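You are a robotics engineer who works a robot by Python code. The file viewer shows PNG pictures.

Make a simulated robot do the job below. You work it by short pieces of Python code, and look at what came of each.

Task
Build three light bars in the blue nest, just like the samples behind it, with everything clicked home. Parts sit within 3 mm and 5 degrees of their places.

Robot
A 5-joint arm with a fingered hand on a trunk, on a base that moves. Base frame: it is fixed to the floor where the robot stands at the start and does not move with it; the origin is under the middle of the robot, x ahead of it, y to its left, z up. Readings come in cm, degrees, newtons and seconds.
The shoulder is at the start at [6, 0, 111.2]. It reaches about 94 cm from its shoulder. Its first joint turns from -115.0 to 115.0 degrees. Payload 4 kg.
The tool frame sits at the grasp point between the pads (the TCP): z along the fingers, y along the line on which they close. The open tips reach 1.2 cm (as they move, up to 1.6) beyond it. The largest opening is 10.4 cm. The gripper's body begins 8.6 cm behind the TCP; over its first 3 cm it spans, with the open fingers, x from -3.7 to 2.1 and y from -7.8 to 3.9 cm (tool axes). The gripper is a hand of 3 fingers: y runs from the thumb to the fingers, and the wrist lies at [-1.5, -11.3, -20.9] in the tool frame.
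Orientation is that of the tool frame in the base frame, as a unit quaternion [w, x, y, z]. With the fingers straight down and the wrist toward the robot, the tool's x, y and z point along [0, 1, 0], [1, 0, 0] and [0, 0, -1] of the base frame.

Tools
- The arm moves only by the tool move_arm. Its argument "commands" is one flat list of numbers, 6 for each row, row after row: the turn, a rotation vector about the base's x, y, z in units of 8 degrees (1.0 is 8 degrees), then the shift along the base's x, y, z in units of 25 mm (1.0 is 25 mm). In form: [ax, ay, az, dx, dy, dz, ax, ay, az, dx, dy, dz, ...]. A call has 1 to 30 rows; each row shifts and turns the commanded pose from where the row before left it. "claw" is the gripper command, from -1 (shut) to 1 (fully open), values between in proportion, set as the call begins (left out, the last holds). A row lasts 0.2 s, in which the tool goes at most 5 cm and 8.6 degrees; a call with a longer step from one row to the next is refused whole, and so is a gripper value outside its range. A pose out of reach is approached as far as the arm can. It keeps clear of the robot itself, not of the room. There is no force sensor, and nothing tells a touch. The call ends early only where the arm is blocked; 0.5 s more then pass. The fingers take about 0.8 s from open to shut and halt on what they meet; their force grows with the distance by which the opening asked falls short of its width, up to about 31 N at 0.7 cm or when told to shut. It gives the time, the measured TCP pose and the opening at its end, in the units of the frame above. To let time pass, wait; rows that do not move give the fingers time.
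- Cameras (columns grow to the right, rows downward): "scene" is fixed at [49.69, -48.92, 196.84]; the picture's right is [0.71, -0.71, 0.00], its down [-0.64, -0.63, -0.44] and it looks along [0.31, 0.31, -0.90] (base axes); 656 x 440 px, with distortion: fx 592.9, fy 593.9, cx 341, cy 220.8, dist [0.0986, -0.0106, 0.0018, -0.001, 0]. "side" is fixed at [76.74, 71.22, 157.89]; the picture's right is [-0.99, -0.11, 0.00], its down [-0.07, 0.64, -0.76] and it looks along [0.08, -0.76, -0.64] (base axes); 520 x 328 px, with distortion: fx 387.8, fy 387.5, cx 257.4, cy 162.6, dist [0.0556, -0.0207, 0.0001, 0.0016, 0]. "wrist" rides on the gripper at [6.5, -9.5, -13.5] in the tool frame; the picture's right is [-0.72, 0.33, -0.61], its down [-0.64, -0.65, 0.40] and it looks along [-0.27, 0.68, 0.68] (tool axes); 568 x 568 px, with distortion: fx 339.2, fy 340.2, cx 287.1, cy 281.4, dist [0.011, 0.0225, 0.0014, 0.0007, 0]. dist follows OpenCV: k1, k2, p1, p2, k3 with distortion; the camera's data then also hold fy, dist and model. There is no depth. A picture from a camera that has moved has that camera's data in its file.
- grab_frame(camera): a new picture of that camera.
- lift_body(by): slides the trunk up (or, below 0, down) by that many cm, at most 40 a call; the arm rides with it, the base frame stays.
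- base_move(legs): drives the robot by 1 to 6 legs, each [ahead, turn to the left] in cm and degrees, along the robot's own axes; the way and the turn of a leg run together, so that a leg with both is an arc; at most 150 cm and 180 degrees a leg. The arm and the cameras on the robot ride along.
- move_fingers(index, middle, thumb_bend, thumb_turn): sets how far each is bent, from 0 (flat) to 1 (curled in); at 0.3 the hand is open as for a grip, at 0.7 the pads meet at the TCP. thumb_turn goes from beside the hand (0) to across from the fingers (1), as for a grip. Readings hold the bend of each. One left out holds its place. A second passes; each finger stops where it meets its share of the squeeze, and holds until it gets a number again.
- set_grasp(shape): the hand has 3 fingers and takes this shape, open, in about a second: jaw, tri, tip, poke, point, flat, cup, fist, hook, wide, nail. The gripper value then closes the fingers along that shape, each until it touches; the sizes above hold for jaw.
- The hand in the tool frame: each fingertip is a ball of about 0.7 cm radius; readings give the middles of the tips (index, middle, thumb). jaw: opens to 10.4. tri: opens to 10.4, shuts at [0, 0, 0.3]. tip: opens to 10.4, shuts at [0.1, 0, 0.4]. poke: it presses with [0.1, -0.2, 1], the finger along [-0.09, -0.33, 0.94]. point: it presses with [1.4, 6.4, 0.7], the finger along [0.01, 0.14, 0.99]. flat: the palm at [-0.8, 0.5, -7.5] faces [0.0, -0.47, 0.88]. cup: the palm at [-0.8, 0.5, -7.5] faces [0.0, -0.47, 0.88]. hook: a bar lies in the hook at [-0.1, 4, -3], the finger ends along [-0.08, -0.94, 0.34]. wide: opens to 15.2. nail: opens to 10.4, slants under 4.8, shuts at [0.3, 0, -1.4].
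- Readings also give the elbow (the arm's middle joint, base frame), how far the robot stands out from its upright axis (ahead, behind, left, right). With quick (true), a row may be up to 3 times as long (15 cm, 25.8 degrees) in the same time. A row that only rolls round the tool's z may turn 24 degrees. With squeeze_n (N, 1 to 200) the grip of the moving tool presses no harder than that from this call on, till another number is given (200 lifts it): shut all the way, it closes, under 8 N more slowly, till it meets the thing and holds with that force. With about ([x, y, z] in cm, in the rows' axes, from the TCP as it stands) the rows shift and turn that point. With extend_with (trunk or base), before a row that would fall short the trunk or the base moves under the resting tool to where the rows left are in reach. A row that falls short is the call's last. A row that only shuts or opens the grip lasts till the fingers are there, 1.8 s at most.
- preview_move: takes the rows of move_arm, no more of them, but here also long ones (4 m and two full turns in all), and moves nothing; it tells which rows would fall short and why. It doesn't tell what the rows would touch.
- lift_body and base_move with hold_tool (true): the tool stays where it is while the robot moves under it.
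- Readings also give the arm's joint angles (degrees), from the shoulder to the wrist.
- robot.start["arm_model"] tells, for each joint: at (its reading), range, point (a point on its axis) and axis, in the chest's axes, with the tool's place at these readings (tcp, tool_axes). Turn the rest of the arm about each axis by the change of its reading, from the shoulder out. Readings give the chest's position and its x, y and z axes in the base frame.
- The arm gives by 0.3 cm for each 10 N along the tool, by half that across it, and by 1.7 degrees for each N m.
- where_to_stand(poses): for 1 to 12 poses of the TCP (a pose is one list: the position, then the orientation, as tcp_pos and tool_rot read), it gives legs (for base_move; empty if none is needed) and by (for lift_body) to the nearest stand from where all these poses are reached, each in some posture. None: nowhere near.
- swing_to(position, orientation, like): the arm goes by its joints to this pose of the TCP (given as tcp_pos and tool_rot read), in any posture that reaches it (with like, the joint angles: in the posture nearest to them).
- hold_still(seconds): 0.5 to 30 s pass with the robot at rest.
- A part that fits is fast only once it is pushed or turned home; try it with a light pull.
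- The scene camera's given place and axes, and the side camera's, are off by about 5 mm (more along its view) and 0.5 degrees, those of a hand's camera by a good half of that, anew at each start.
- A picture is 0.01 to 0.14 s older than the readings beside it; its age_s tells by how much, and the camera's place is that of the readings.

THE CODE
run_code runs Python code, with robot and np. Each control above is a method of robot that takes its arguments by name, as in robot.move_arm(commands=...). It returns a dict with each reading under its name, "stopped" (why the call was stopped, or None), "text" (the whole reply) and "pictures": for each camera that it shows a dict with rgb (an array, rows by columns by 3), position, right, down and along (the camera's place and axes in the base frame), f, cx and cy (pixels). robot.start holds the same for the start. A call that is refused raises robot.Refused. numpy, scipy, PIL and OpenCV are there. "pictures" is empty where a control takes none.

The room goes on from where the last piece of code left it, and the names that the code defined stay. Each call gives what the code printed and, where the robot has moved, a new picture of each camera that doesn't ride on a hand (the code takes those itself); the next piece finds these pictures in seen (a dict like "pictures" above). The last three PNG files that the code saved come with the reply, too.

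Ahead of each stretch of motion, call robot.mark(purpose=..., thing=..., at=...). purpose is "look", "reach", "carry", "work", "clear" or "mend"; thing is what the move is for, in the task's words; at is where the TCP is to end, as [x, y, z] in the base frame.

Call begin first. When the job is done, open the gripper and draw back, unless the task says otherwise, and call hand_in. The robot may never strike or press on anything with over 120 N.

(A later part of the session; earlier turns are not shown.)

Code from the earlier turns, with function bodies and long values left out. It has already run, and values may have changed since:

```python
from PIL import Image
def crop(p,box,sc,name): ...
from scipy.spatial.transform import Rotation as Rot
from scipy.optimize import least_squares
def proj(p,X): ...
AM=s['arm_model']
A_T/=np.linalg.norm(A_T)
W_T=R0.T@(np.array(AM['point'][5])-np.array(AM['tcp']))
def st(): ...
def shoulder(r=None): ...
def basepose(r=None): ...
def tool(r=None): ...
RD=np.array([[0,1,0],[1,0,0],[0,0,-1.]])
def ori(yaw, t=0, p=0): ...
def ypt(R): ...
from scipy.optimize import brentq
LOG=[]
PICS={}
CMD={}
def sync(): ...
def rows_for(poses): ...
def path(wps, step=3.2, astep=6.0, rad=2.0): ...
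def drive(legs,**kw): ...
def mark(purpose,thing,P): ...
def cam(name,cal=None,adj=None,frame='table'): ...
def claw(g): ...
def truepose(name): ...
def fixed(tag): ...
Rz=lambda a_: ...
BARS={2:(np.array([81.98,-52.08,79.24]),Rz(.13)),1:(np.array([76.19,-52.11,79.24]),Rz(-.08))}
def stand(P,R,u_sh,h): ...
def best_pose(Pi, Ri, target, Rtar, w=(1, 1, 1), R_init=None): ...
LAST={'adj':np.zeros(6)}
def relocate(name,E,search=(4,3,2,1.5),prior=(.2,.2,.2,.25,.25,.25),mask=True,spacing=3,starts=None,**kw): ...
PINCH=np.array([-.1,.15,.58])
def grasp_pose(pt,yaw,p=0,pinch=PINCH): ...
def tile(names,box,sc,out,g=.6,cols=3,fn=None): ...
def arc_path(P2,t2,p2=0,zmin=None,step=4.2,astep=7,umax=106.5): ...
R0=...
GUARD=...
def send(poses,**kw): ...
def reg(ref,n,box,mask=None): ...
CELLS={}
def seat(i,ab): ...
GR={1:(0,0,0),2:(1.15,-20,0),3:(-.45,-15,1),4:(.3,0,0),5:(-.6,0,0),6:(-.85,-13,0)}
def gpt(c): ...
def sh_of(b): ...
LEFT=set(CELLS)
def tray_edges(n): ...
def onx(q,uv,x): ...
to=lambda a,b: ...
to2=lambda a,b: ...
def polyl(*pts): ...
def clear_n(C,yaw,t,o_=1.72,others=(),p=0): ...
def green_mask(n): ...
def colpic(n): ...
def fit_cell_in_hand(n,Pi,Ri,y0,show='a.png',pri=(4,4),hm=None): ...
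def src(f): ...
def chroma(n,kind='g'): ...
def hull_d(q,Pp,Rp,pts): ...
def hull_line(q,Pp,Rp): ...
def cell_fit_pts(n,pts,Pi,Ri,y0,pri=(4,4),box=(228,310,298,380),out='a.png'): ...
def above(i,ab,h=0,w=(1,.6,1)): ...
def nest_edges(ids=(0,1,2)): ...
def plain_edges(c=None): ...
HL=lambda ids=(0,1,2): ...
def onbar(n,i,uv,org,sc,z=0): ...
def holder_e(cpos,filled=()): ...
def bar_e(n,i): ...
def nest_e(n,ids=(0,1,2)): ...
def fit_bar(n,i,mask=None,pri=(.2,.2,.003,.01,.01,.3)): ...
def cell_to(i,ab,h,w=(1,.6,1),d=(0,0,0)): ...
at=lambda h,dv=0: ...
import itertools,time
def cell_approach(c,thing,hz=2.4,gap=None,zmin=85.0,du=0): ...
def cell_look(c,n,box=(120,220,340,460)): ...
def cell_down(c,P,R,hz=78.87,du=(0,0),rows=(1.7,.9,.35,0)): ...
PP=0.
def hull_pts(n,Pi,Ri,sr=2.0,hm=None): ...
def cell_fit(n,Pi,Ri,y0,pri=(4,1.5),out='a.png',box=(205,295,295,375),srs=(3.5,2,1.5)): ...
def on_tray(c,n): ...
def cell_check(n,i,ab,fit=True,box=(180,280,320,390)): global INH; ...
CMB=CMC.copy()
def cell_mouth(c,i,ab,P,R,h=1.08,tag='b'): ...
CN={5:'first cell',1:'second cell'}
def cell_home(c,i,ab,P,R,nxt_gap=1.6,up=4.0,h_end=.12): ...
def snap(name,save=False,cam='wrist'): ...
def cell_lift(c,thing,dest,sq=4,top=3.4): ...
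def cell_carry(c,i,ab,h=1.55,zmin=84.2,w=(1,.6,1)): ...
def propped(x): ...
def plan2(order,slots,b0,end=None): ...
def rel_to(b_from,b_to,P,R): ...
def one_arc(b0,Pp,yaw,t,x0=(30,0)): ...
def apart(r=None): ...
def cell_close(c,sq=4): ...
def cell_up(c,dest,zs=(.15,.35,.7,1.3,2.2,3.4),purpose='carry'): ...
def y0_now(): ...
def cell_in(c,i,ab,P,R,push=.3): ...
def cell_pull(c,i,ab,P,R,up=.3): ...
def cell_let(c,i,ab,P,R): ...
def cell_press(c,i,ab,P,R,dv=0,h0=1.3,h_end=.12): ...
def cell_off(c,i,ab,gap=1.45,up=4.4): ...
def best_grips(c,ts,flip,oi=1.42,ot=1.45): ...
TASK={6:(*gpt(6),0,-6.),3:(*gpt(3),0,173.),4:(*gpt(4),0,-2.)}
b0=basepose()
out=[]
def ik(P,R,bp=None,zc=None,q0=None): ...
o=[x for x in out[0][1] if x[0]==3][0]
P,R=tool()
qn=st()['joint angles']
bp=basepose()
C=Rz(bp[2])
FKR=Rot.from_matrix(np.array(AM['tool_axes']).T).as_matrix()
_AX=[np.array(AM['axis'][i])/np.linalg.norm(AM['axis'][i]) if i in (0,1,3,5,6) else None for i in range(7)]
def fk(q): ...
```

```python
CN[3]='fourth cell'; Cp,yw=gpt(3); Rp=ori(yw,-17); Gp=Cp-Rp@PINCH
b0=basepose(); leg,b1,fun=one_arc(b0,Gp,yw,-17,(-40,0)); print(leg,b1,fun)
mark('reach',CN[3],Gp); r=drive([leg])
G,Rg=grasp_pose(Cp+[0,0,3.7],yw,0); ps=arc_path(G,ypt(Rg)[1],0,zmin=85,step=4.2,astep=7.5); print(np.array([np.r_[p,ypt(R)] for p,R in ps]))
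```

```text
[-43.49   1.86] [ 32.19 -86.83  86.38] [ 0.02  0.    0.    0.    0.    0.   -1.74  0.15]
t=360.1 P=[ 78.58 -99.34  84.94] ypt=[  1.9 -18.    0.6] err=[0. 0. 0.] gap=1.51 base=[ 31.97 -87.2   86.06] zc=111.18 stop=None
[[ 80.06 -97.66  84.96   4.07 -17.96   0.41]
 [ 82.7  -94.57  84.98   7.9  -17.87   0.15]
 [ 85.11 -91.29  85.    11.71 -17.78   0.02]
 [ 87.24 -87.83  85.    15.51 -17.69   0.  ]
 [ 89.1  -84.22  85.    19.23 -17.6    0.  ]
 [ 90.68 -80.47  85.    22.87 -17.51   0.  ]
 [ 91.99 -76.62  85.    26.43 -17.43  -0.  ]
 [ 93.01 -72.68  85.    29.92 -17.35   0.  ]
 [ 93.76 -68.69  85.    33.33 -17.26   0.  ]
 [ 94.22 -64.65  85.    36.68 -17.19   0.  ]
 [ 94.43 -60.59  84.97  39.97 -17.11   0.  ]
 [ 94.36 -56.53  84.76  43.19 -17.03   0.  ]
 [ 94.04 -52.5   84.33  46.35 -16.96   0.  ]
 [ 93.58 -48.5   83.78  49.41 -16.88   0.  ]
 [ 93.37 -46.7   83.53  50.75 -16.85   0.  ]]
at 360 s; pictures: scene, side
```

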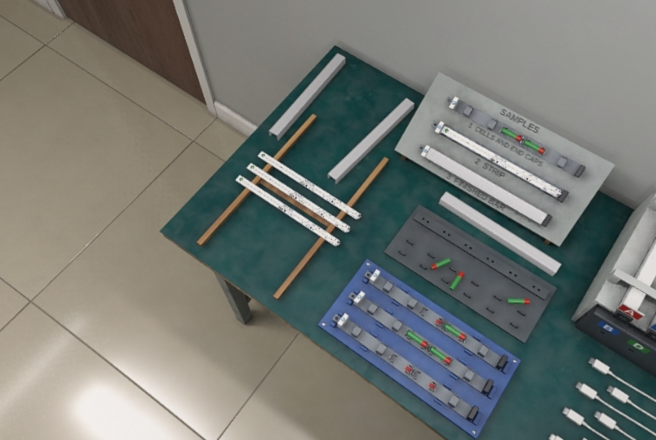

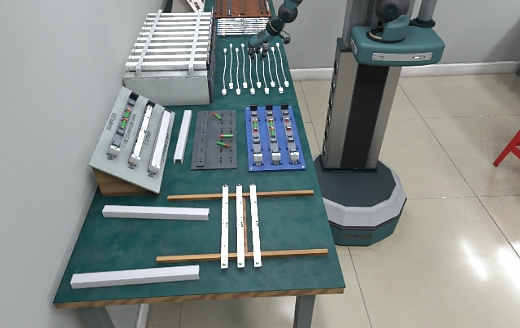

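```python
fixed('n7')
def cell_approach(c,thing,hz=2.4,gap=None,zmin=85.0,du=0,straight=False):
    Cp,yw=gpt(c); Cp=Cp+Rz(yw)@[du,0,0]; G,Rg=grasp_pose(Cp+[0,0,hz],yw,PP); mark('reach',thing,G-[0,0,hz]); t_=ypt(Rg)[1]
    if straight:
        d=G-CMD['P']; d[2]=0; L_=np.linalg.norm(d); M_=G-d/L_*min(8,L_/2); M_[2]=zmin
        ps=path([(M_,t_,PP),(G+[0,0,1.3],t_,PP)],step=4.4,astep=7.5,rad=6)
    else: ps=arc_path(G+[0,0,1.3],t_,PP,zmin=zmin,step=4.2,astep=7.5)
    ps=ps+[(G+[0,0,.3],Rg),(G,Rg)]
    assert all(p[0]<88.5 for p,_ in ps if p[1]<-72),'tester'
    pv=robot.preview_move(commands=rows_for(ps))['text']; assert pv.startswith('every'),pv
    r=send(ps,**({} if gap is None else dict(claw=claw(gap)))); print(len(ps),r['fingertips'],r['joint angles'])
    n='b%da'%c; snap(n,False); return cell_look(c,n)
P,R=cell_approach(3,CN[3],du=.1,straight=True)
```

```text
t=363.5 P=[ 93.4  -46.67  82.44] ypt=[ 50.7 -16.9   0. ] err=[-0.03 -0.05  0.21] gap=1.51 base=[ 31.96 -87.16  86.03] zc=111.18 stop=None
16 [[-0.07, 1.48, 0.38], [-0.85, -0.32, -4.7], [0.0, -1.43, 0.39]] [56.4, 58.1, 0.0, 78.4, 0.0, 3.4, -26.8]
reloc [ 0.08 -0.03 -0.09  0.01 -0.04 -0.01] score [18.1 18.1 18.1]
fit [ 93.22 -46.5   79.02] angles [-120.16    0.     -0.  ] n 79 med 0.15 sd [0.02 0.01 0.02 0.1  0.05 0.23]
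cell moved [-0.06  0.03] -0.9101778747141793
at 364 s; pictures: scene, side, a.png
```

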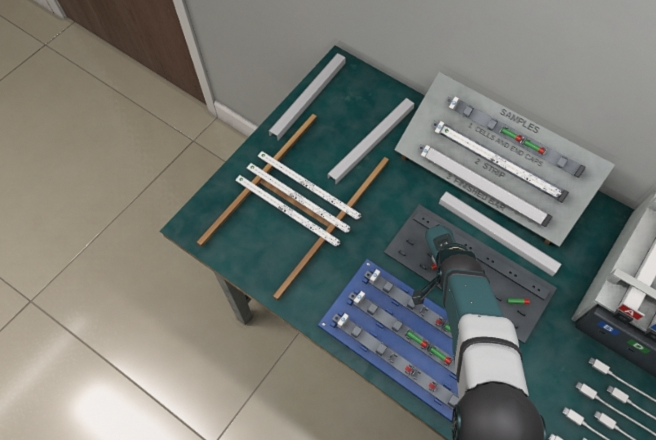

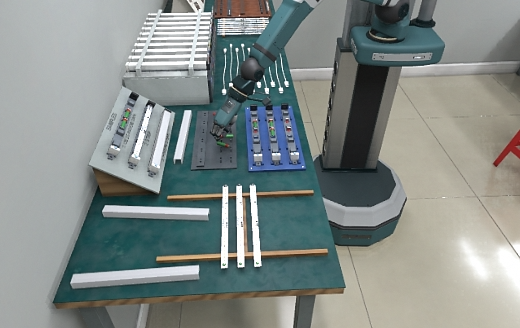

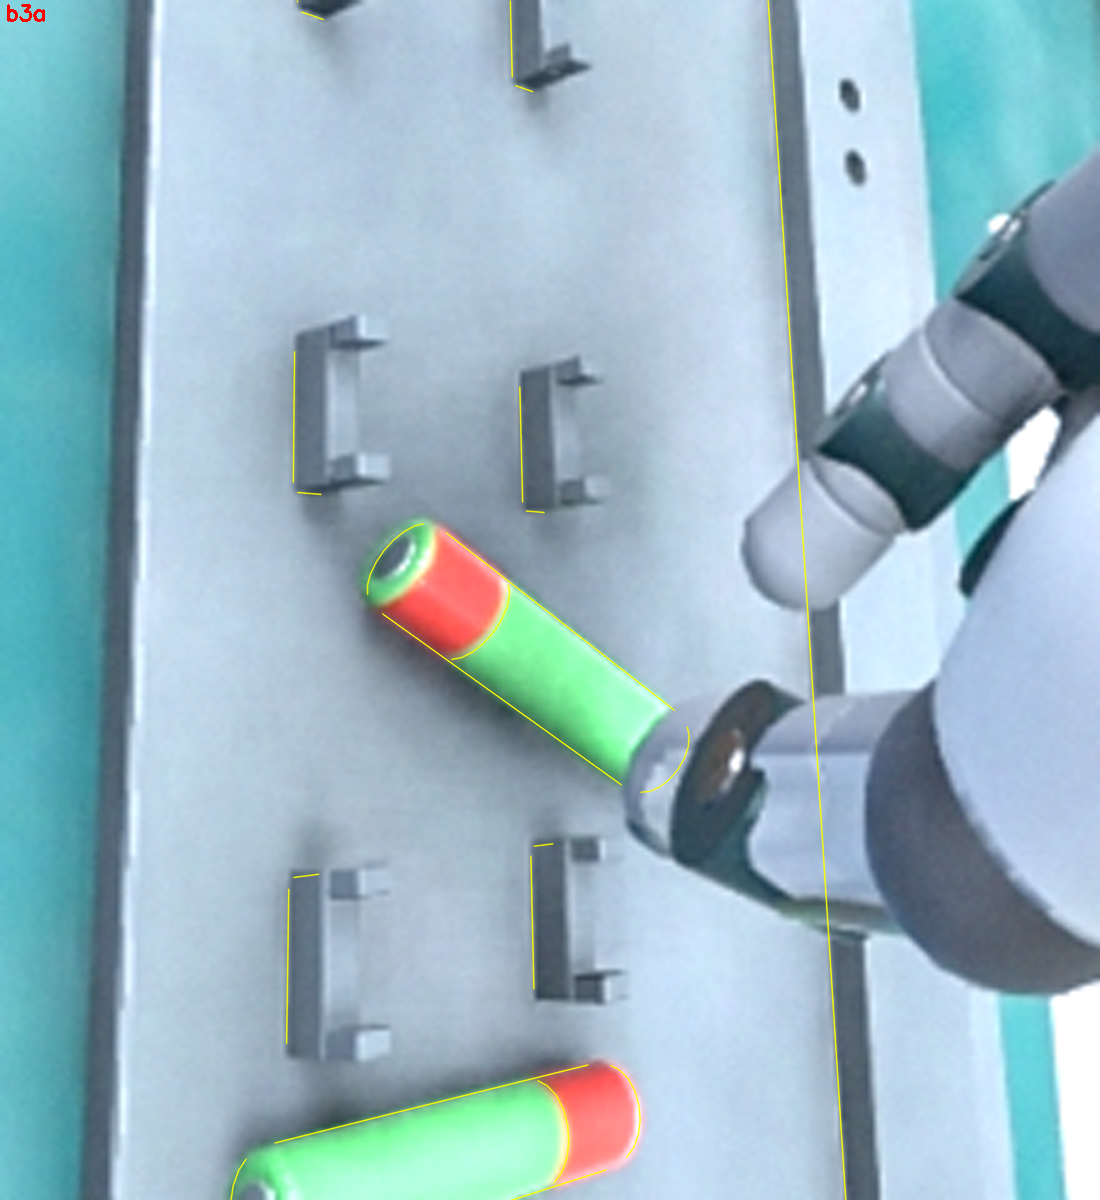

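```python
CELLS[3]=np.array([93.24,-46.52,-119.8]); GR[3]=(-.48,-9.5,1)
P,R,Pq,Rq=cell_down(3,P,R,hz=78.88,du=(.04,.04),rows=(1.9,1.1,.4,0)); print('pinch z',(P+R@PINCH)[2],'lag',P-CMD['P'])
```

```text
t=364.7 P=[ 93.35 -46.58  79.88] ypt=[ 50.7 -16.8  -0.1] err=[-0.04  0.1   0.47] gap=1.55 base=[ 31.92 -87.15  86.03] zc=111.22 stop=None
reloc [-0.01 -0.06 -0.06 -0.01 -0.06 -0.04] score [17.1 17.1]
fit [ 93.18 -46.5   79.04] angles [-119.49   -0.      0.  ] n 74 med 0.1 sd [0.02 0.01 0.02 0.1  0.05 0.24]
pinch err [0.05 0.1  0.38] cell in tool [ 0.45 -0.06  0.64] [[-0.02, 1.33, 0.45], [-0.85, -0.32, -4.7], [-0.1, -1.46, 0.26]]
pinch z 79.25889540948175 lag [0.03 0.06 0.38]
at 365 s; pictures: scene, side, a.png
```

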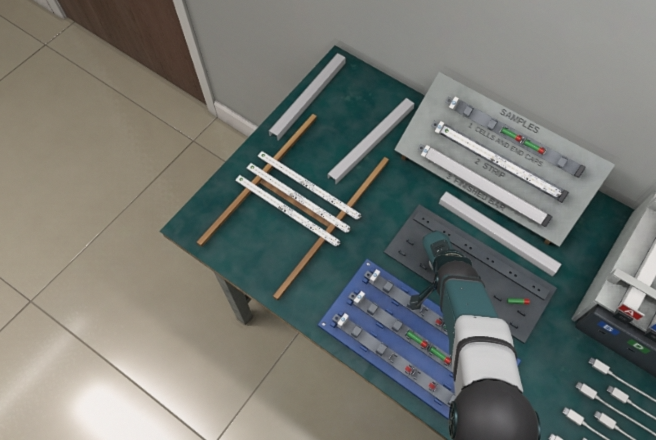

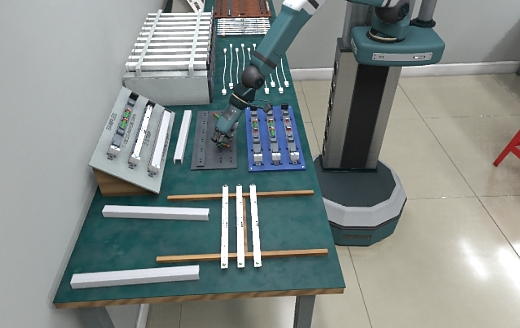

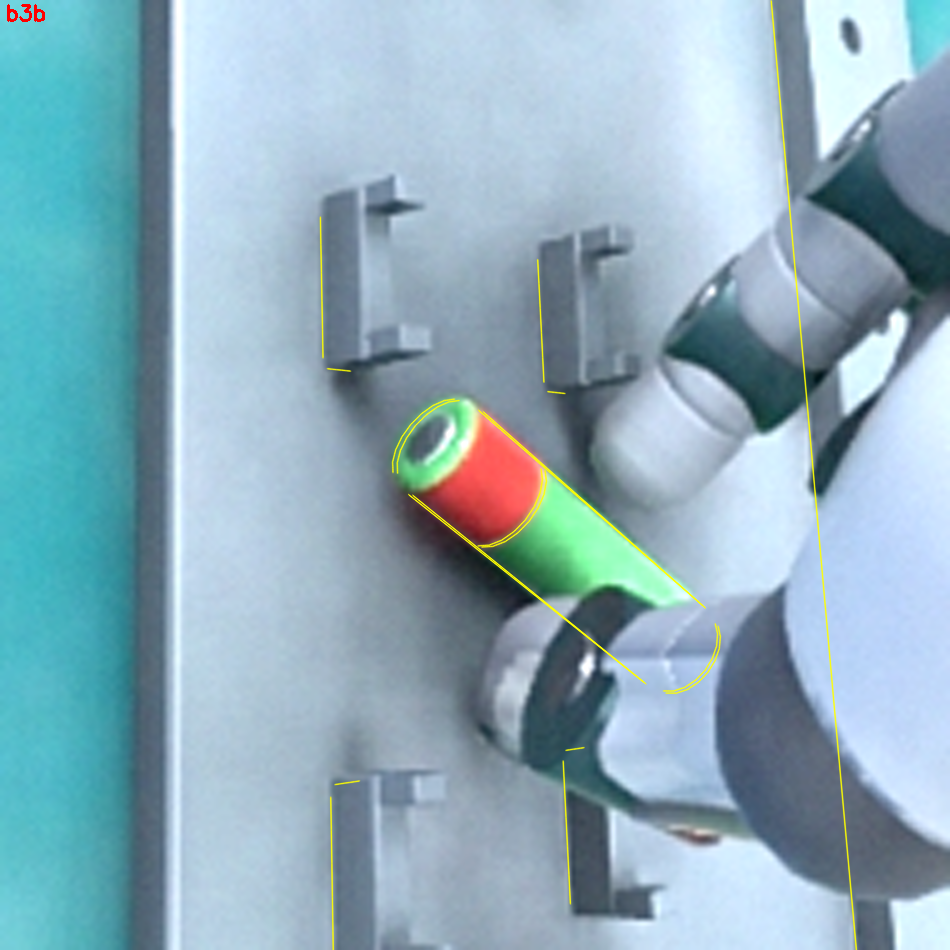

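```python
Pi,Ri=R.T@(Pq-P),R.T@Rq
def cell_close(c,sq=4,ease=0.):
    G,Rg=CMD['P'].copy(),CMD['R']
    r=send([(G+[0,0,ease*k_],Rg) for k_ in (0,.5,1,1)],claw=-1,squeeze_n=sq); print(r['fingertips'],apart()); n='b%dg'%c; snap(n)
    LEFT.discard(c); P,R=relocate(n,tray_edges(n),mask=CMB,spacing=1.5,prior=(.3,.3,.3,.1,.1,.1),starts=[LAST['adj'],np.zeros(6)]); print('pinch z',(P+R@PINCH)[2],'lag',P-CMD['P']); return P,R
P,R=cell_close(3,ease=.08)
for y0 in (y0_now()-.1,y0_now()): pa=cell_fit('b3g',Pi,Ri,y0,pri=(6,.3))
```

```text
t=366.0 P=[ 93.31 -46.4   79.76] ypt=[ 50.7 -16.9  -0.5] err=[-0.07  0.27  0.27] gap=0.47 base=[ 31.96 -87.15  86.02] zc=111.2 stop=None
[[0.11, 1.17, 0.48], [-0.74, -0.31, -5.07], [0.0, -0.91, 0.29]] 2.08
reloc [ 0.09 -0.08  0.07 -0.01 -0.07 -0.05] score [17.6 17.7]
pinch z 79.32247121609221 lag [0.07 0.18 0.36]
n 93 res -0.15 0.51 pinch pt [ 0.16  0.2   0.71 -0.52  0.01] centre in hand [0.59 0.13 0.58] world [ 93.23 -46.14  79.12] [-120.03    0.12    0.36] tool [ 50.55 -16.98  -0.58]
n 93 res -0.1 0.51 pinch pt [ 0.11  0.3   0.85 -0.41  0.  ] centre in hand [0.56 0.22 0.71] world [ 93.35 -46.11  79.  ] [-119.92    0.12    0.36] tool [ 50.55 -16.98  -0.58]
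at 366 s; pictures: scene, side, a.png
```

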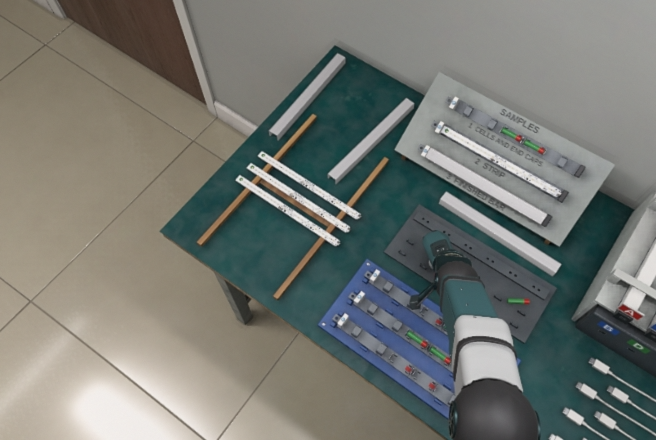

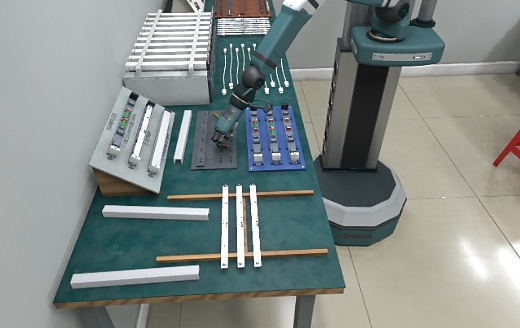

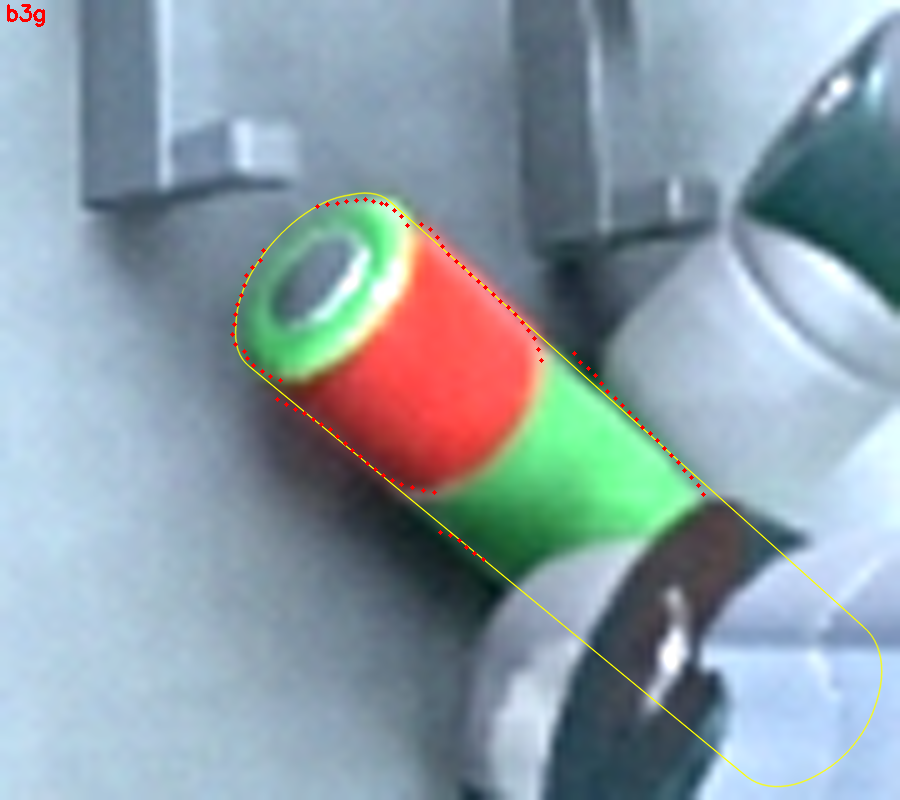

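```python
G=CMD['P']+[.12,-.25,-.04]; Rg=CMD['R']
r=send([(G,Rg),(G,Rg)]); print(r['fingertips'],apart()); n='b3g'; snap(n)
P,R=relocate(n,tray_edges(n),mask=CMB,spacing=1.5,prior=(.3,.3,.3,.1,.1,.1),starts=[LAST['adj'],np.zeros(6)]); print('pinch z',(P+R@PINCH)[2],'lag',P-CMD['P'])
for y0 in (y0_now()-.1,y0_now()): pb=cell_fit('b3g',*pa,y0,pri=(6,.3))
```

```text
t=366.6 P=[ 93.35 -46.53  79.87] ypt=[ 50.5 -17.   -0.5] err=[-0.15  0.39  0.42] gap=0.26 base=[ 31.92 -87.13  86.06] zc=111.21 stop=None
[[0.08, 1.15, 0.52], [-0.78, -0.3, -5.51], [0.0, -0.91, 0.29]] 2.06
reloc [ 0.07 -0.04 -0.04 -0.03 -0.08 -0.05] score [17.8 17.8]
pinch z 79.31200433788456 lag [-0.01  0.33  0.39]
n 98 res -0.15 0.54 pinch pt [ 0.16  0.19  0.71 -0.68  0.01] centre in hand [0.62 0.12 0.57] world [ 93.24 -46.23  79.11] [-120.64    0.29    0.31] tool [ 50.52 -17.15  -0.55]
n 97 res -0.07 0.55 pinch pt [ 0.1   0.29  0.86 -0.58  0.  ] centre in hand [0.58 0.21 0.71] world [ 93.36 -46.2   78.99] [-120.53    0.28    0.31] tool [ 50.52 -17.15  -0.55]
at 367 s; pictures: scene, side, a.png
```

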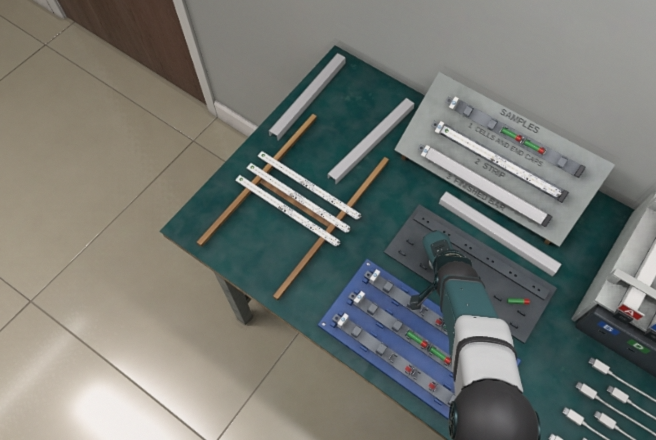

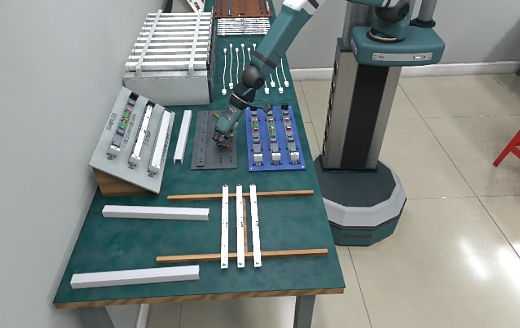

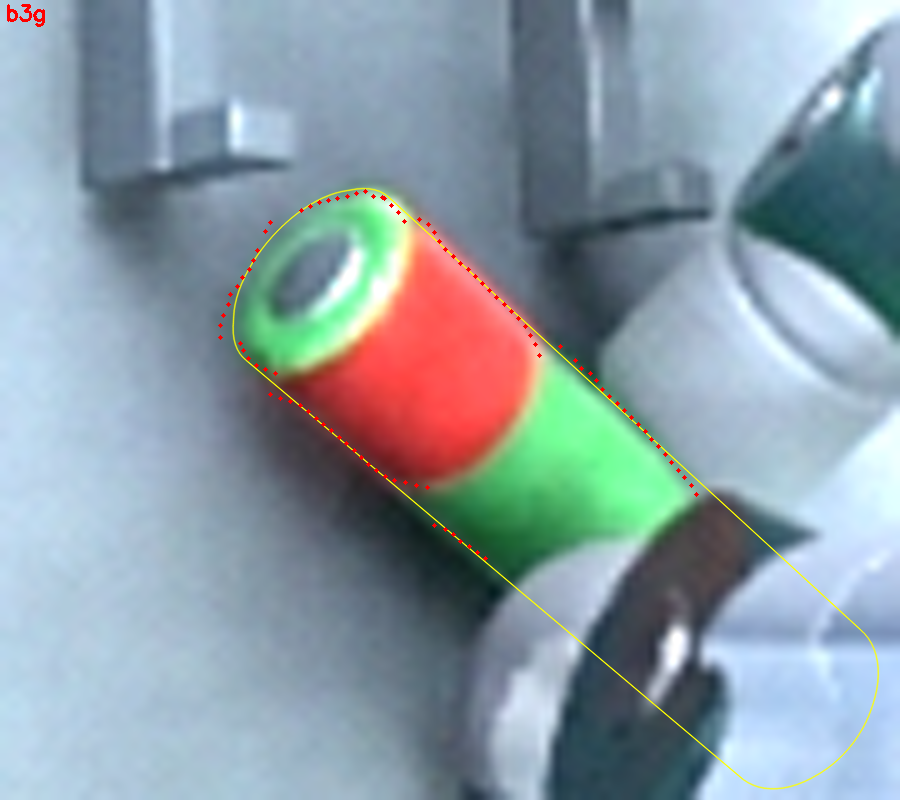

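```python
Rg=CMD['R']; G=CMD['P'].copy(); G2=P.copy(); G2[1]-=.08; mark('carry',CN[3],seat(0,'A')+[0,0,.8])
ps=[G+(G2-G)*k_ for k_ in (.5,.85,1)]+[G2+[0,0,z_] for z_ in (.15,.45,1.,1.9,3.2)]
r=send([(p,Rg) for p in ps]); print(r['fingertips'],apart()); n='b3h'; snap(n)
P,R=relocate(n,tray_edges(n),mask=CMB,spacing=1.5,prior=(.3,.3,.3,.1,.1,.1))
INH=cell_fit(n,*pb,y0_now(),pri=(6,2))
```

```text
t=368.6 P=[ 93.41 -46.55  83.26] ypt=[ 50.7 -16.8   0. ] err=[-0.08  0.12  0.22] gap=0.28 base=[ 31.97 -87.04  86.03] zc=111.15 stop=None
[[0.11, 0.89, 0.43], [-0.81, -0.29, -5.38], [0.0, -0.91, 0.29]] 1.8
reloc [ 0.03 -0.1  -0.11 -0.05 -0.08 -0.05] score [19.  18.9 19.  19. ]
n 100 res -0.29 0.7 pinch pt [ 0.09  0.16  0.91 -2.37  1.18] centre in hand [0.57 0.1  0.77] world [ 93.26 -46.35  82.18] [-122.84    1.16   -0.09] tool [ 50.74 -16.91  -0.04]
at 369 s; pictures: scene, side, a.png
```

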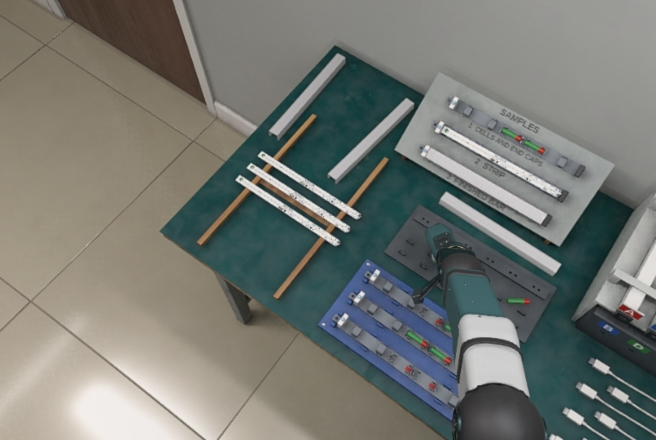

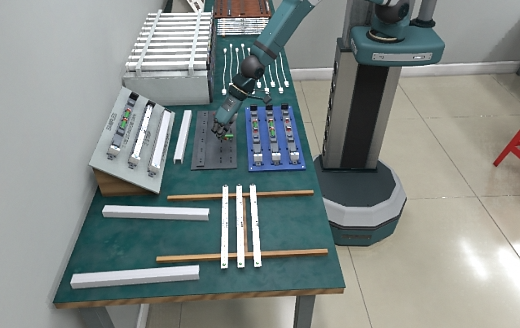

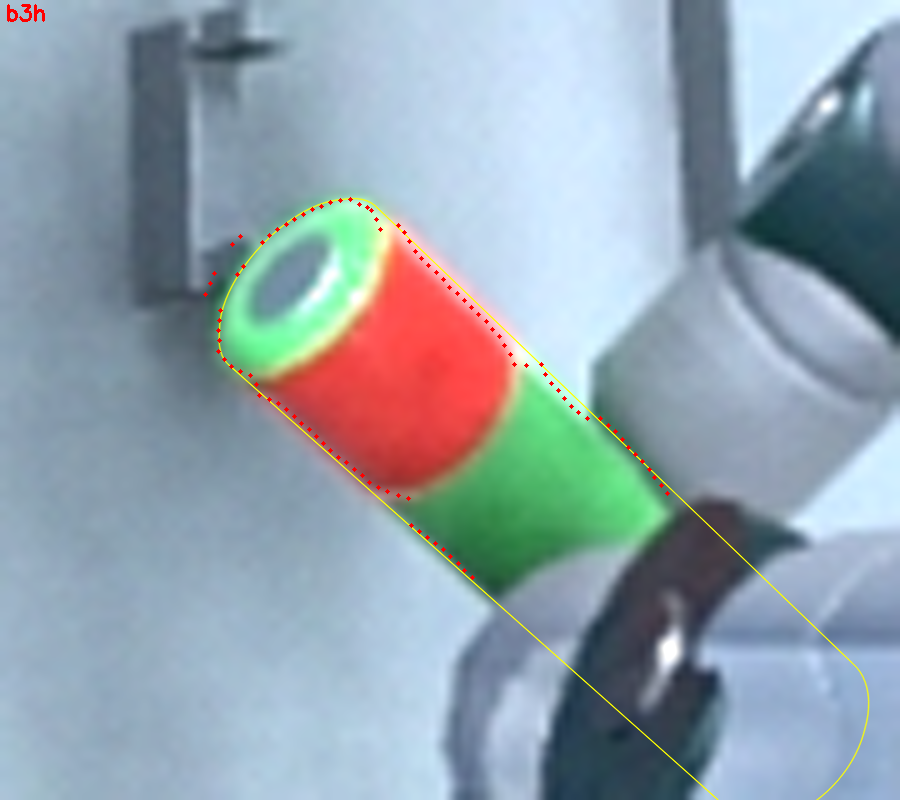

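```python
NS=['b1h','p1a','b5m','p5a','p5e','b2h','p2b','b3g','b3h']
for k in NS:
    a_=reg('b1h',k,(274,312,300,338)); b_=reg('b1h',k,(257,348,280,382)); f_=np.array(PICS[k]['state']['fingertips'])
    print(k,'index',a_.round(2),'thumb',b_.round(2),'readings',f_[0],f_[2],round(f_[0,1]-f_[2,1],2))
q=cam('b1h',frame='tool')
for X in ([0,1.1,.55],[0,-.9,.45]): print((proj(q,np.array(X)+np.eye(3)*.1)-proj(q,[X])).round(2).tolist())
tile(['b1h','b5m','b2h','b3h'],(215,305,305,395),7,'a.png',g=.8,cols=2)
```

```text
b1h index [1. 0. 0.] thumb [1. 0. 0.] readings [0.09 0.8  0.39] [ 0.01 -1.21  0.26] 2.01
p1a index [0.91 0.4  0.3 ] thumb [ 0.98  0.2  -0.3 ] readings [0.09 0.8  0.39] [ 0.01 -1.21  0.26] 2.01
b5m index [ 0.91 -0.8   1.6 ] thumb [ 0.95  0.7  -2.7 ] readings [0.07 0.9  0.55] [-0.02 -1.06  0.3 ] 1.96
p5a index [ 0.9 -1.2  1.8] thumb [ 0.95 -0.1  -3.2 ] readings [0.11 0.78 0.49] [ 0.05 -1.07  0.32] 1.85
p5e index [ 0.96 -1.3   2.1 ] thumb [ 0.92  1.1  -5.2 ] readings [0.11 0.74 0.56] [ 0.   -0.91  0.26] 1.65
b2h index [ 0.82  2.5  -3.1 ] thumb [ 0.71 -0.   -1.4 ] readings [0.12 1.01 0.37] [-0.01 -1.14  0.32] 2.15
p2b index [ 0.94  0.9  -1.  ] thumb [ 0.87  0.2  -1.8 ] readings [0.11 1.09 0.46] [-0.01 -1.14  0.32] 2.23
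b3g index [ 0.94  1.3  -2.  ] thumb [ 0.87  2.8  -5.4 ] readings [0.08 1.15 0.52] [ 0.   -0.91  0.29] 2.06
b3h index [ 0.9  1.4 -1.1] thumb [ 0.86  2.2  -4.8 ] readings [0.11 0.89 0.43] [ 0.   -0.91  0.29] 1.8
[[-1.33, -1.09], [0.63, -1.4], [-1.08, 0.53]]
[[-1.46, -1.14], [0.73, -1.63], [-1.12, 0.46]]
at 369 s; pictures: a.png
```

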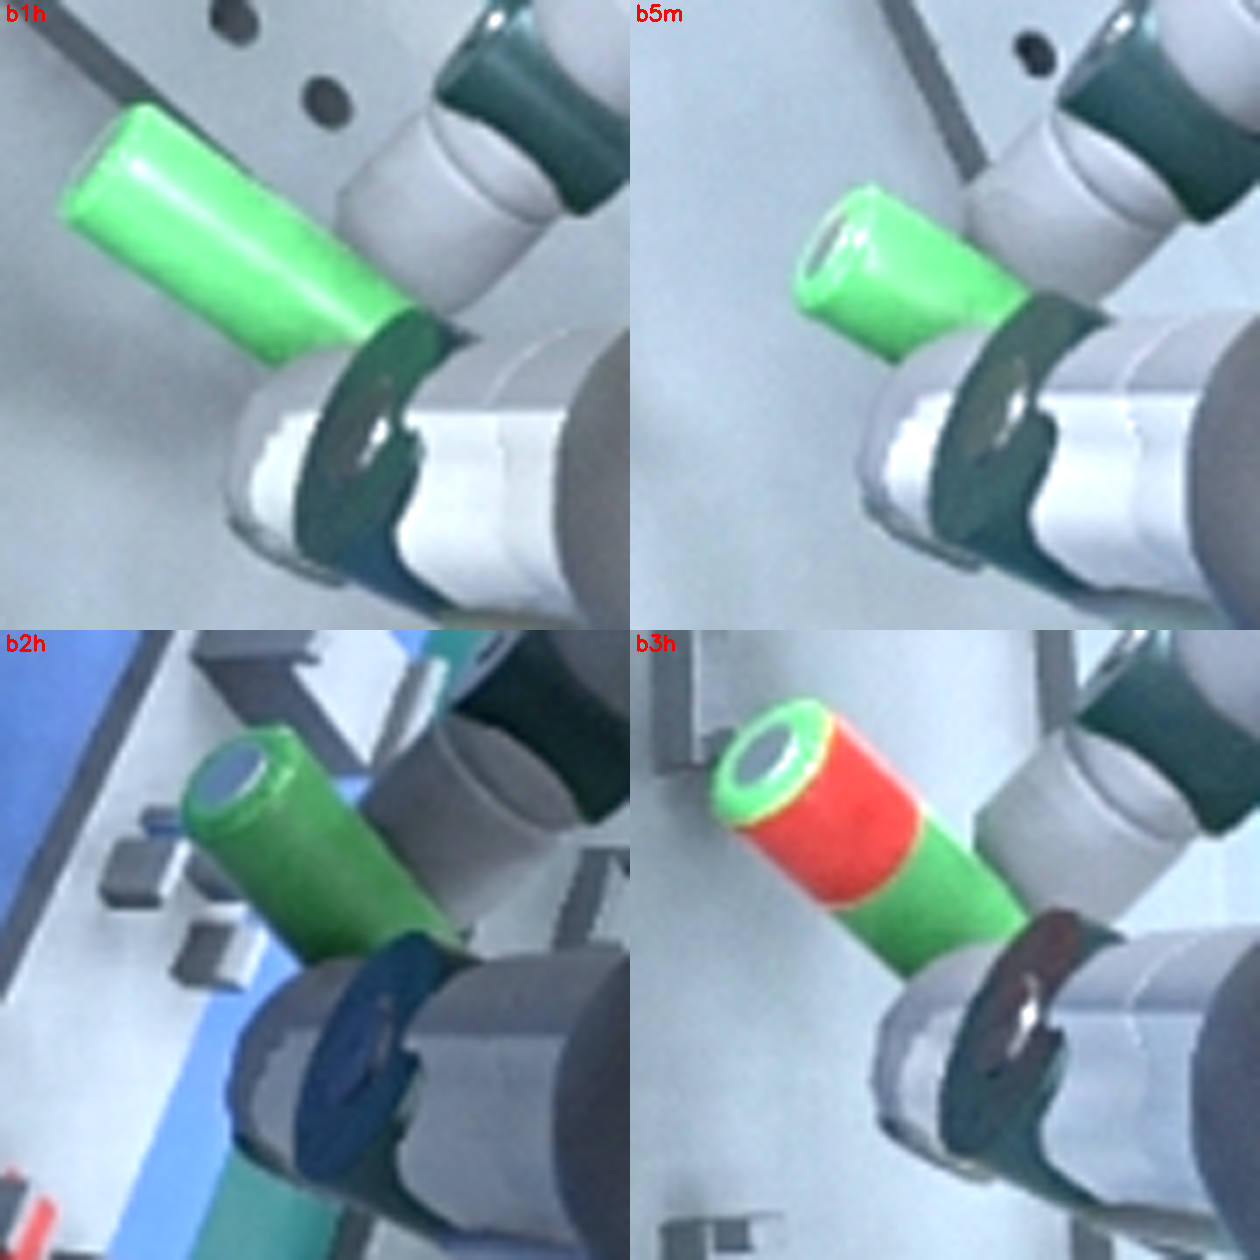

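```python
INH=cell_fit('b3h',*INH,.2,pri=(3,1),out=None); P,R=truepose('b3h'); b0=basepose()
out=[]
for sl in ((0,'A'),(0,'B')):
    Rtool=BARS[0][1]@INH[1].T; e=ypt(Rtool); Pt=seat(*sl)-Rtool@INH[0]
    leg,b1,fun=one_arc(b0,Pt,e[0],e[1],(45,-5)); print(sl,e,leg,b1,ik(Pt,Rtool,b1))
    rest=[s for s in ((0,'A'),(0,'B'),(2,'A')) if s!=sl]
    for s2 in itertools.permutations(rest):
        c_,o_=plan2([6,4],s2,b1); print('   ',round(c_+.5*(fun**2).sum(),1),o_)
def ori_ar(psi,al,ro):
    # roll axis in the vertical plane of azimuth psi, al degrees outward of straight down; ro: turn about it
    a0=RD@A_T; al0=np.degrees(np.arctan2(a0[0],-a0[2]))
    return Rz(psi)@Rot.from_euler('y',al0-al,degrees=True).as_matrix()@RD@Rot.from_rotvec(A_T/np.linalg.norm(A_T)*np.radians(ro)).as_matrix()
def to_ar(P,R,sh):
    w=P+R@W_T-sh; psi=np.degrees(np.arctan2(w[1],w[0])); a_=Rz(-psi)@R@A_T; al=np.degrees(np.arctan2(a_[0],-a_[2]))
    rv=Rot.from_matrix(ori_ar(psi,al,0).T@R).as_rotvec(degrees=True); return psi,al,float(rv@A_T/np.linalg.norm(A_T))
def from_ar(P,al,ro,sh):
    p0=np.degrees(np.arctan2(P[1]-sh[1],P[0]-sh[0])); psi=brentq(lambda s:(Rz(-s)@(P+ori_ar(s,al,ro)@W_T-sh))[1],p0-30,p0+30); return ori_ar(psi,al,ro)
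print(to_ar(P,R,shoulder()),to_ar(Pt,Rtool,sh_of(b1)),st()['joint angles'])
```

```text
n 99 res -0.28 0.71 pinch pt [ 0.06  0.2   0.96 -0.07  0.32] centre in hand [0.55 0.15 0.83] world [ 93.31 -46.34  82.13] [-122.92    1.48   -0.09] tool [ 50.74 -16.91  -0.04]
(0, 'A') [173.7  -15.43   0.04] [45.84 -5.77] [ 37.44 -41.55  80.26] (array([106.01,  48.14, 103.84,  67.64, 155.36]), np.float64(0.002778170786785815))
    31.6 [(6, (0, 'B'), 2.8, [-67.0, 1.0, 45.0, 15.0], [26.7, -107.7, 81.2], [27.7, -62.8, 96.0]), (4, (2, 'A'), -32.8, [-57.0, 15.0, 95.0, -42.0], [40.9, -118.1, 110.9], [41.0, -25.1, 69.0])]
    201.0 [(6, (2, 'A'), -0.2, [-62.0, -10.0, 49.0, 1.0], [22.0, -101.1, 70.6], [37.9, -54.5, 71.6]), (4, (0, 'B'), -30.4, [-67.0, 45.0, 85.0, -42.0], [42.8, -119.5, 117.0], [34.1, -36.5, 74.9])]
(0, 'B') [173.7  -15.43   0.04] [40.7  -5.77] [ 36.83 -46.65  80.26] (array([106.01,  48.79, 102.29,  68.54, 155.36]), np.float64(0.002738591032043312))
    31.7 [(6, (0, 'A'), 13.3, [-77.0, 24.0, 57.0, 10.0], [39.7, -123.4, 104.0], [21.0, -69.7, 114.4]), (4, (2, 'A'), -36.0, [-48.0, -1.0, 95.0, -47.0], [40.6, -113.7, 113.7], [40.7, -21.9, 66.3])]
    202.1 [(6, (2, 'A'), 3.0, [-61.0, -2.0, 51.0, -5.0], [25.5, -107.0, 78.4], [37.6, -57.9, 73.9]), (4, (0, 'A'), -29.9, [-63.0, 43.0, 91.0, -41.0], [43.3, -119.7, 116.7], [33.9, -31.4, 75.4])]
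(np.float64(29.601513554254343), np.float64(40.20206832386498), -26.82364452899899) (np.float64(-25.750917884658467), np.float64(-39.61779544439083), 155.35599197875132) [56.2, 57.1, 0.0, 78.9, 0.0, 3.9, -26.7]
at 369 s; pictures: none, as the robot has not moved
```

```python
Rtool=BARS[0][1]@INH[1].T; e=ypt(Rtool); Pt=seat(0,'A')-Rtool@INH[0]; leg,b1,fun=one_arc(b0,Pt,e[0],e[1],(45,-5))
mark('carry',CN[3],Pt)
r=send([(CMD['P']+[0,0,z_],CMD['R']) for z_ in (.9,1.8)])
r=drive([leg]); print(r['fingertips']); snap('s_d')
print(reg('b3h','s_d',(274,312,300,338)),reg('b3h','s_d',(257,348,280,382)),reg('b3h','s_d',(232,316,252,340)))
tile(['b3h','s_d'],(215,305,305,395),7,'a.png',g=.8,cols=2)
SPH=np.array([(0,1,.5,.8),(0,2.6,-1.1,.9),(0,4.3,-3.5,1.),(0,4.5,-7,1.3),(-1.5,4,-4,1.2),(0,-1,.4,.9),(0,-2.5,-2.5,1.1),(0,-4,-5.5,2.),(6.5,-9.5,-13.5,2.5),(2.7,0,0,.6),(-1.6,0,1.4,.6)])
def lowest(P,R): return ((P+SPH[:,:3]@R.T)[:,2]-SPH[:,3]).min()
def twist_path(G,Rg,zmid=86.5,step=3.6,astep=7.2,f_end=.9):
    sh=shoulder(); P0=CMD['P']; _,a0,r0=to_ar(P0,CMD['R'],sh); _,a1,r1=to_ar(G,Rg,sh); D=[]
    for x in np.linspace(0,1,201):
        k_=min(1,x/f_end); k_=.5*k_+.5*(3*k_*k_-2*k_**3); p=P0+(G-P0)*x; p[2]+=(zmid-.5*(P0[2]+G[2]))*min(1,np.sin(np.pi*x)*1.6); D.append((p,from_ar(p,a0+(a1-a0)*k_,r0+(r1-r0)*k_,sh)))
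    Rs=Rot.from_matrix([d[1] for d in D]); ds=np.maximum(np.linalg.norm(np.diff([d[0] for d in D],axis=0),axis=1)/step,np.degrees((Rs[1:]*Rs[:-1].inv()).magnitude())/astep)
    S=np.r_[0,np.cumsum(ds)]; n_=int(np.ceil(S[-1]))+1; w=np.ones(n_); w[0]=.5; w[-1]=.45; ss=np.cumsum(w)/w.sum()*S[-1]
    return [D[int(np.abs(S-s_).argmin())] for s_ in ss]
G,Rg=best_pose(*INH,seat(0,'A')+[0,0,3.6],BARS[0][1],w=(1,.6,1))
ps=twist_path(G,Rg); print(len(ps),robot.preview_move(commands=rows_for(ps))['text']); print(np.array([np.r_[p,ypt(R),lowest(p,R)] for p,R in ps]))
```

```text
t=369.4 P=[ 93.39 -46.48  84.84] ypt=[ 50.7 -16.8   0. ] err=[-0.1  0.2  0. ] gap=0.28 base=[ 31.97 -87.04  86.03] zc=111.15 stop=None
t=372.4 P=[102.61  -7.19  84.89] ypt=[ 45.1 -16.8   0. ] err=[0. 0. 0.] gap=0.2 base=[ 37.56 -41.53  80.24] zc=111.3 stop=None
[[0.09, 0.59, 0.3], [-0.67, -0.27, -5.57], [0.02, -0.64, 0.12]]
[ 0.83 -1.4   2.5 ] [ 0.93  2.2  -5.6 ] [  0.24  -2.8  -10.4 ]
left over [ 0.03 -0.03 -0.03] tool [173.68 -15.46   0.07]
Traceback (most recent call last):
  File "code261", line 17, in <module>
    ps=twist_path(G,Rg); print(len(ps),robot.preview_move(commands=rows_for(ps))['text']); print(np.array([np.r_[p,ypt(R),lowest(p,R)] for p,R in ps]))
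                                       ~~~~~~~~~~~~~~~~~~^^^^^^^^^^^^^^^^^^^^^^^
Refused: commands must be a list of 6 to 180 entries
at 372 s; pictures: scene, side, a.png
```

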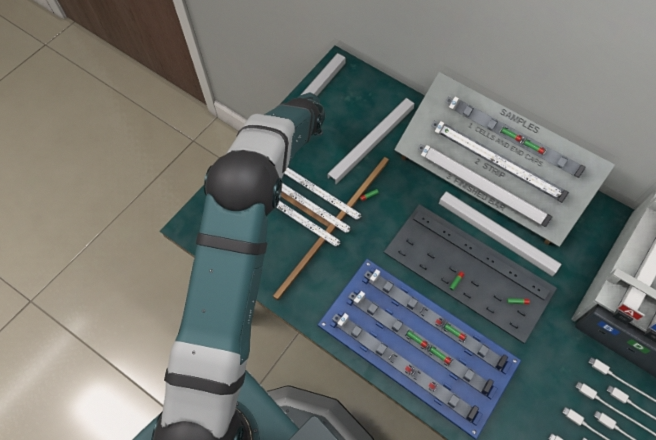

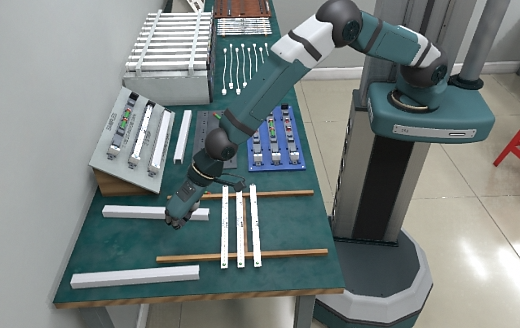

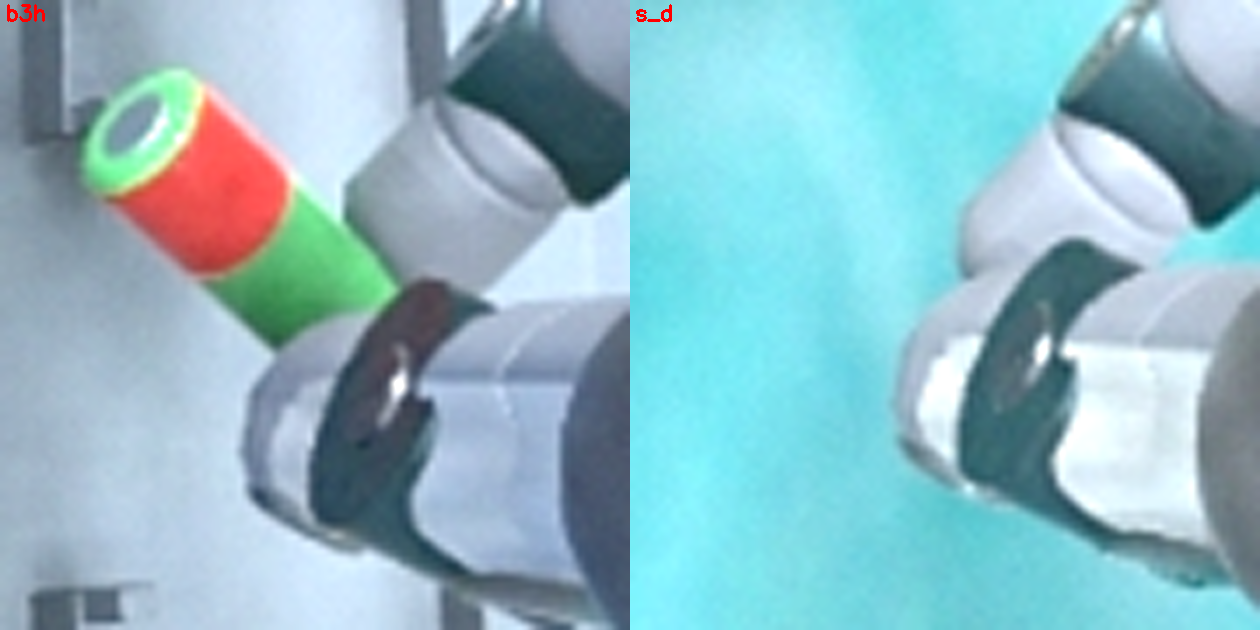

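```python
fixed('n8'); crop(PICS['n8scene'],(320,150,420,250),9,'a.png')
Image.fromarray(PICS['s_d']['rgb']).resize((1136,1136),Image.BICUBIC).save('b.png')
L_=[(k,p['state']['fingertips']) for k,p in PICS.items() if 'state' in p and p['state']['fingertips'][0][2]<-.3]; print(L_)
print([(round(l['clock'],1),l['fingertips'],l.get('finger_gap')) for l in LOG if l['fingertips'][0][2]<-.3])
print(st().keys()); print(st()['text'])
```

```text
[('b5h', [[0.17, 1.67, -1.31], [-0.86, -0.31, -4.67], [0.24, -1.77, -1.51]]), ('n3scene', [[0.17, 1.67, -1.31], [-0.86, -0.31, -4.67], [0.24, -1.77, -1.51]]), ('n3side', [[0.17, 1.67, -1.31], [-0.86, -0.31, -4.67], [0.24, -1.77, -1.51]])]
[(279.4, [[0.17, 1.67, -1.31], [-0.86, -0.31, -4.67], [0.24, -1.77, -1.51]], 1.97)]
dict_keys(['stopped', 'text', 'clock', 'tcp_pos', 'tool_rot', 'finger_gap', 'shape', 'bend', 'fingertips', 'joint angles', 'elbow', 'trunk travel left (down, up)', 'robot x, y, heading', 'stands out', 'chest position', 'chest axes', 'pictures'])
clock: 372.4
tcp_pos: [102.41, 9.67, 84.89]
tool_rot: [0.139, 0.302, 0.942, -0.045]
finger_gap: 0.2
shape: tip
bend: [0.7, 0.98, 0.71, 1.0]
fingertips: [[0.09, 0.59, 0.3], [-0.67, -0.27, -5.57], [0.02, -0.64, 0.12]]
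joint angles: [56.2, 55.1, 0.0, 79.4, 0.0, 5.4, -26.6]
elbow: [68.82, -12.01, 127.65]
trunk travel left (down, up): [-62.5, 36.5]
robot x, y, heading: [43.55, -34.85, 89.5]
stands out: [50.6, 28.6, 32.6, 61.6]
chest position: [43.84, -34.84, 111.3]
chest axes: [[0.0063, 1.0, -0.0005], [-1.0, 0.0063, 0.0001], [0.0001, 0.0005, 1.0]]
at 372 s; pictures: a.png, b.png
```

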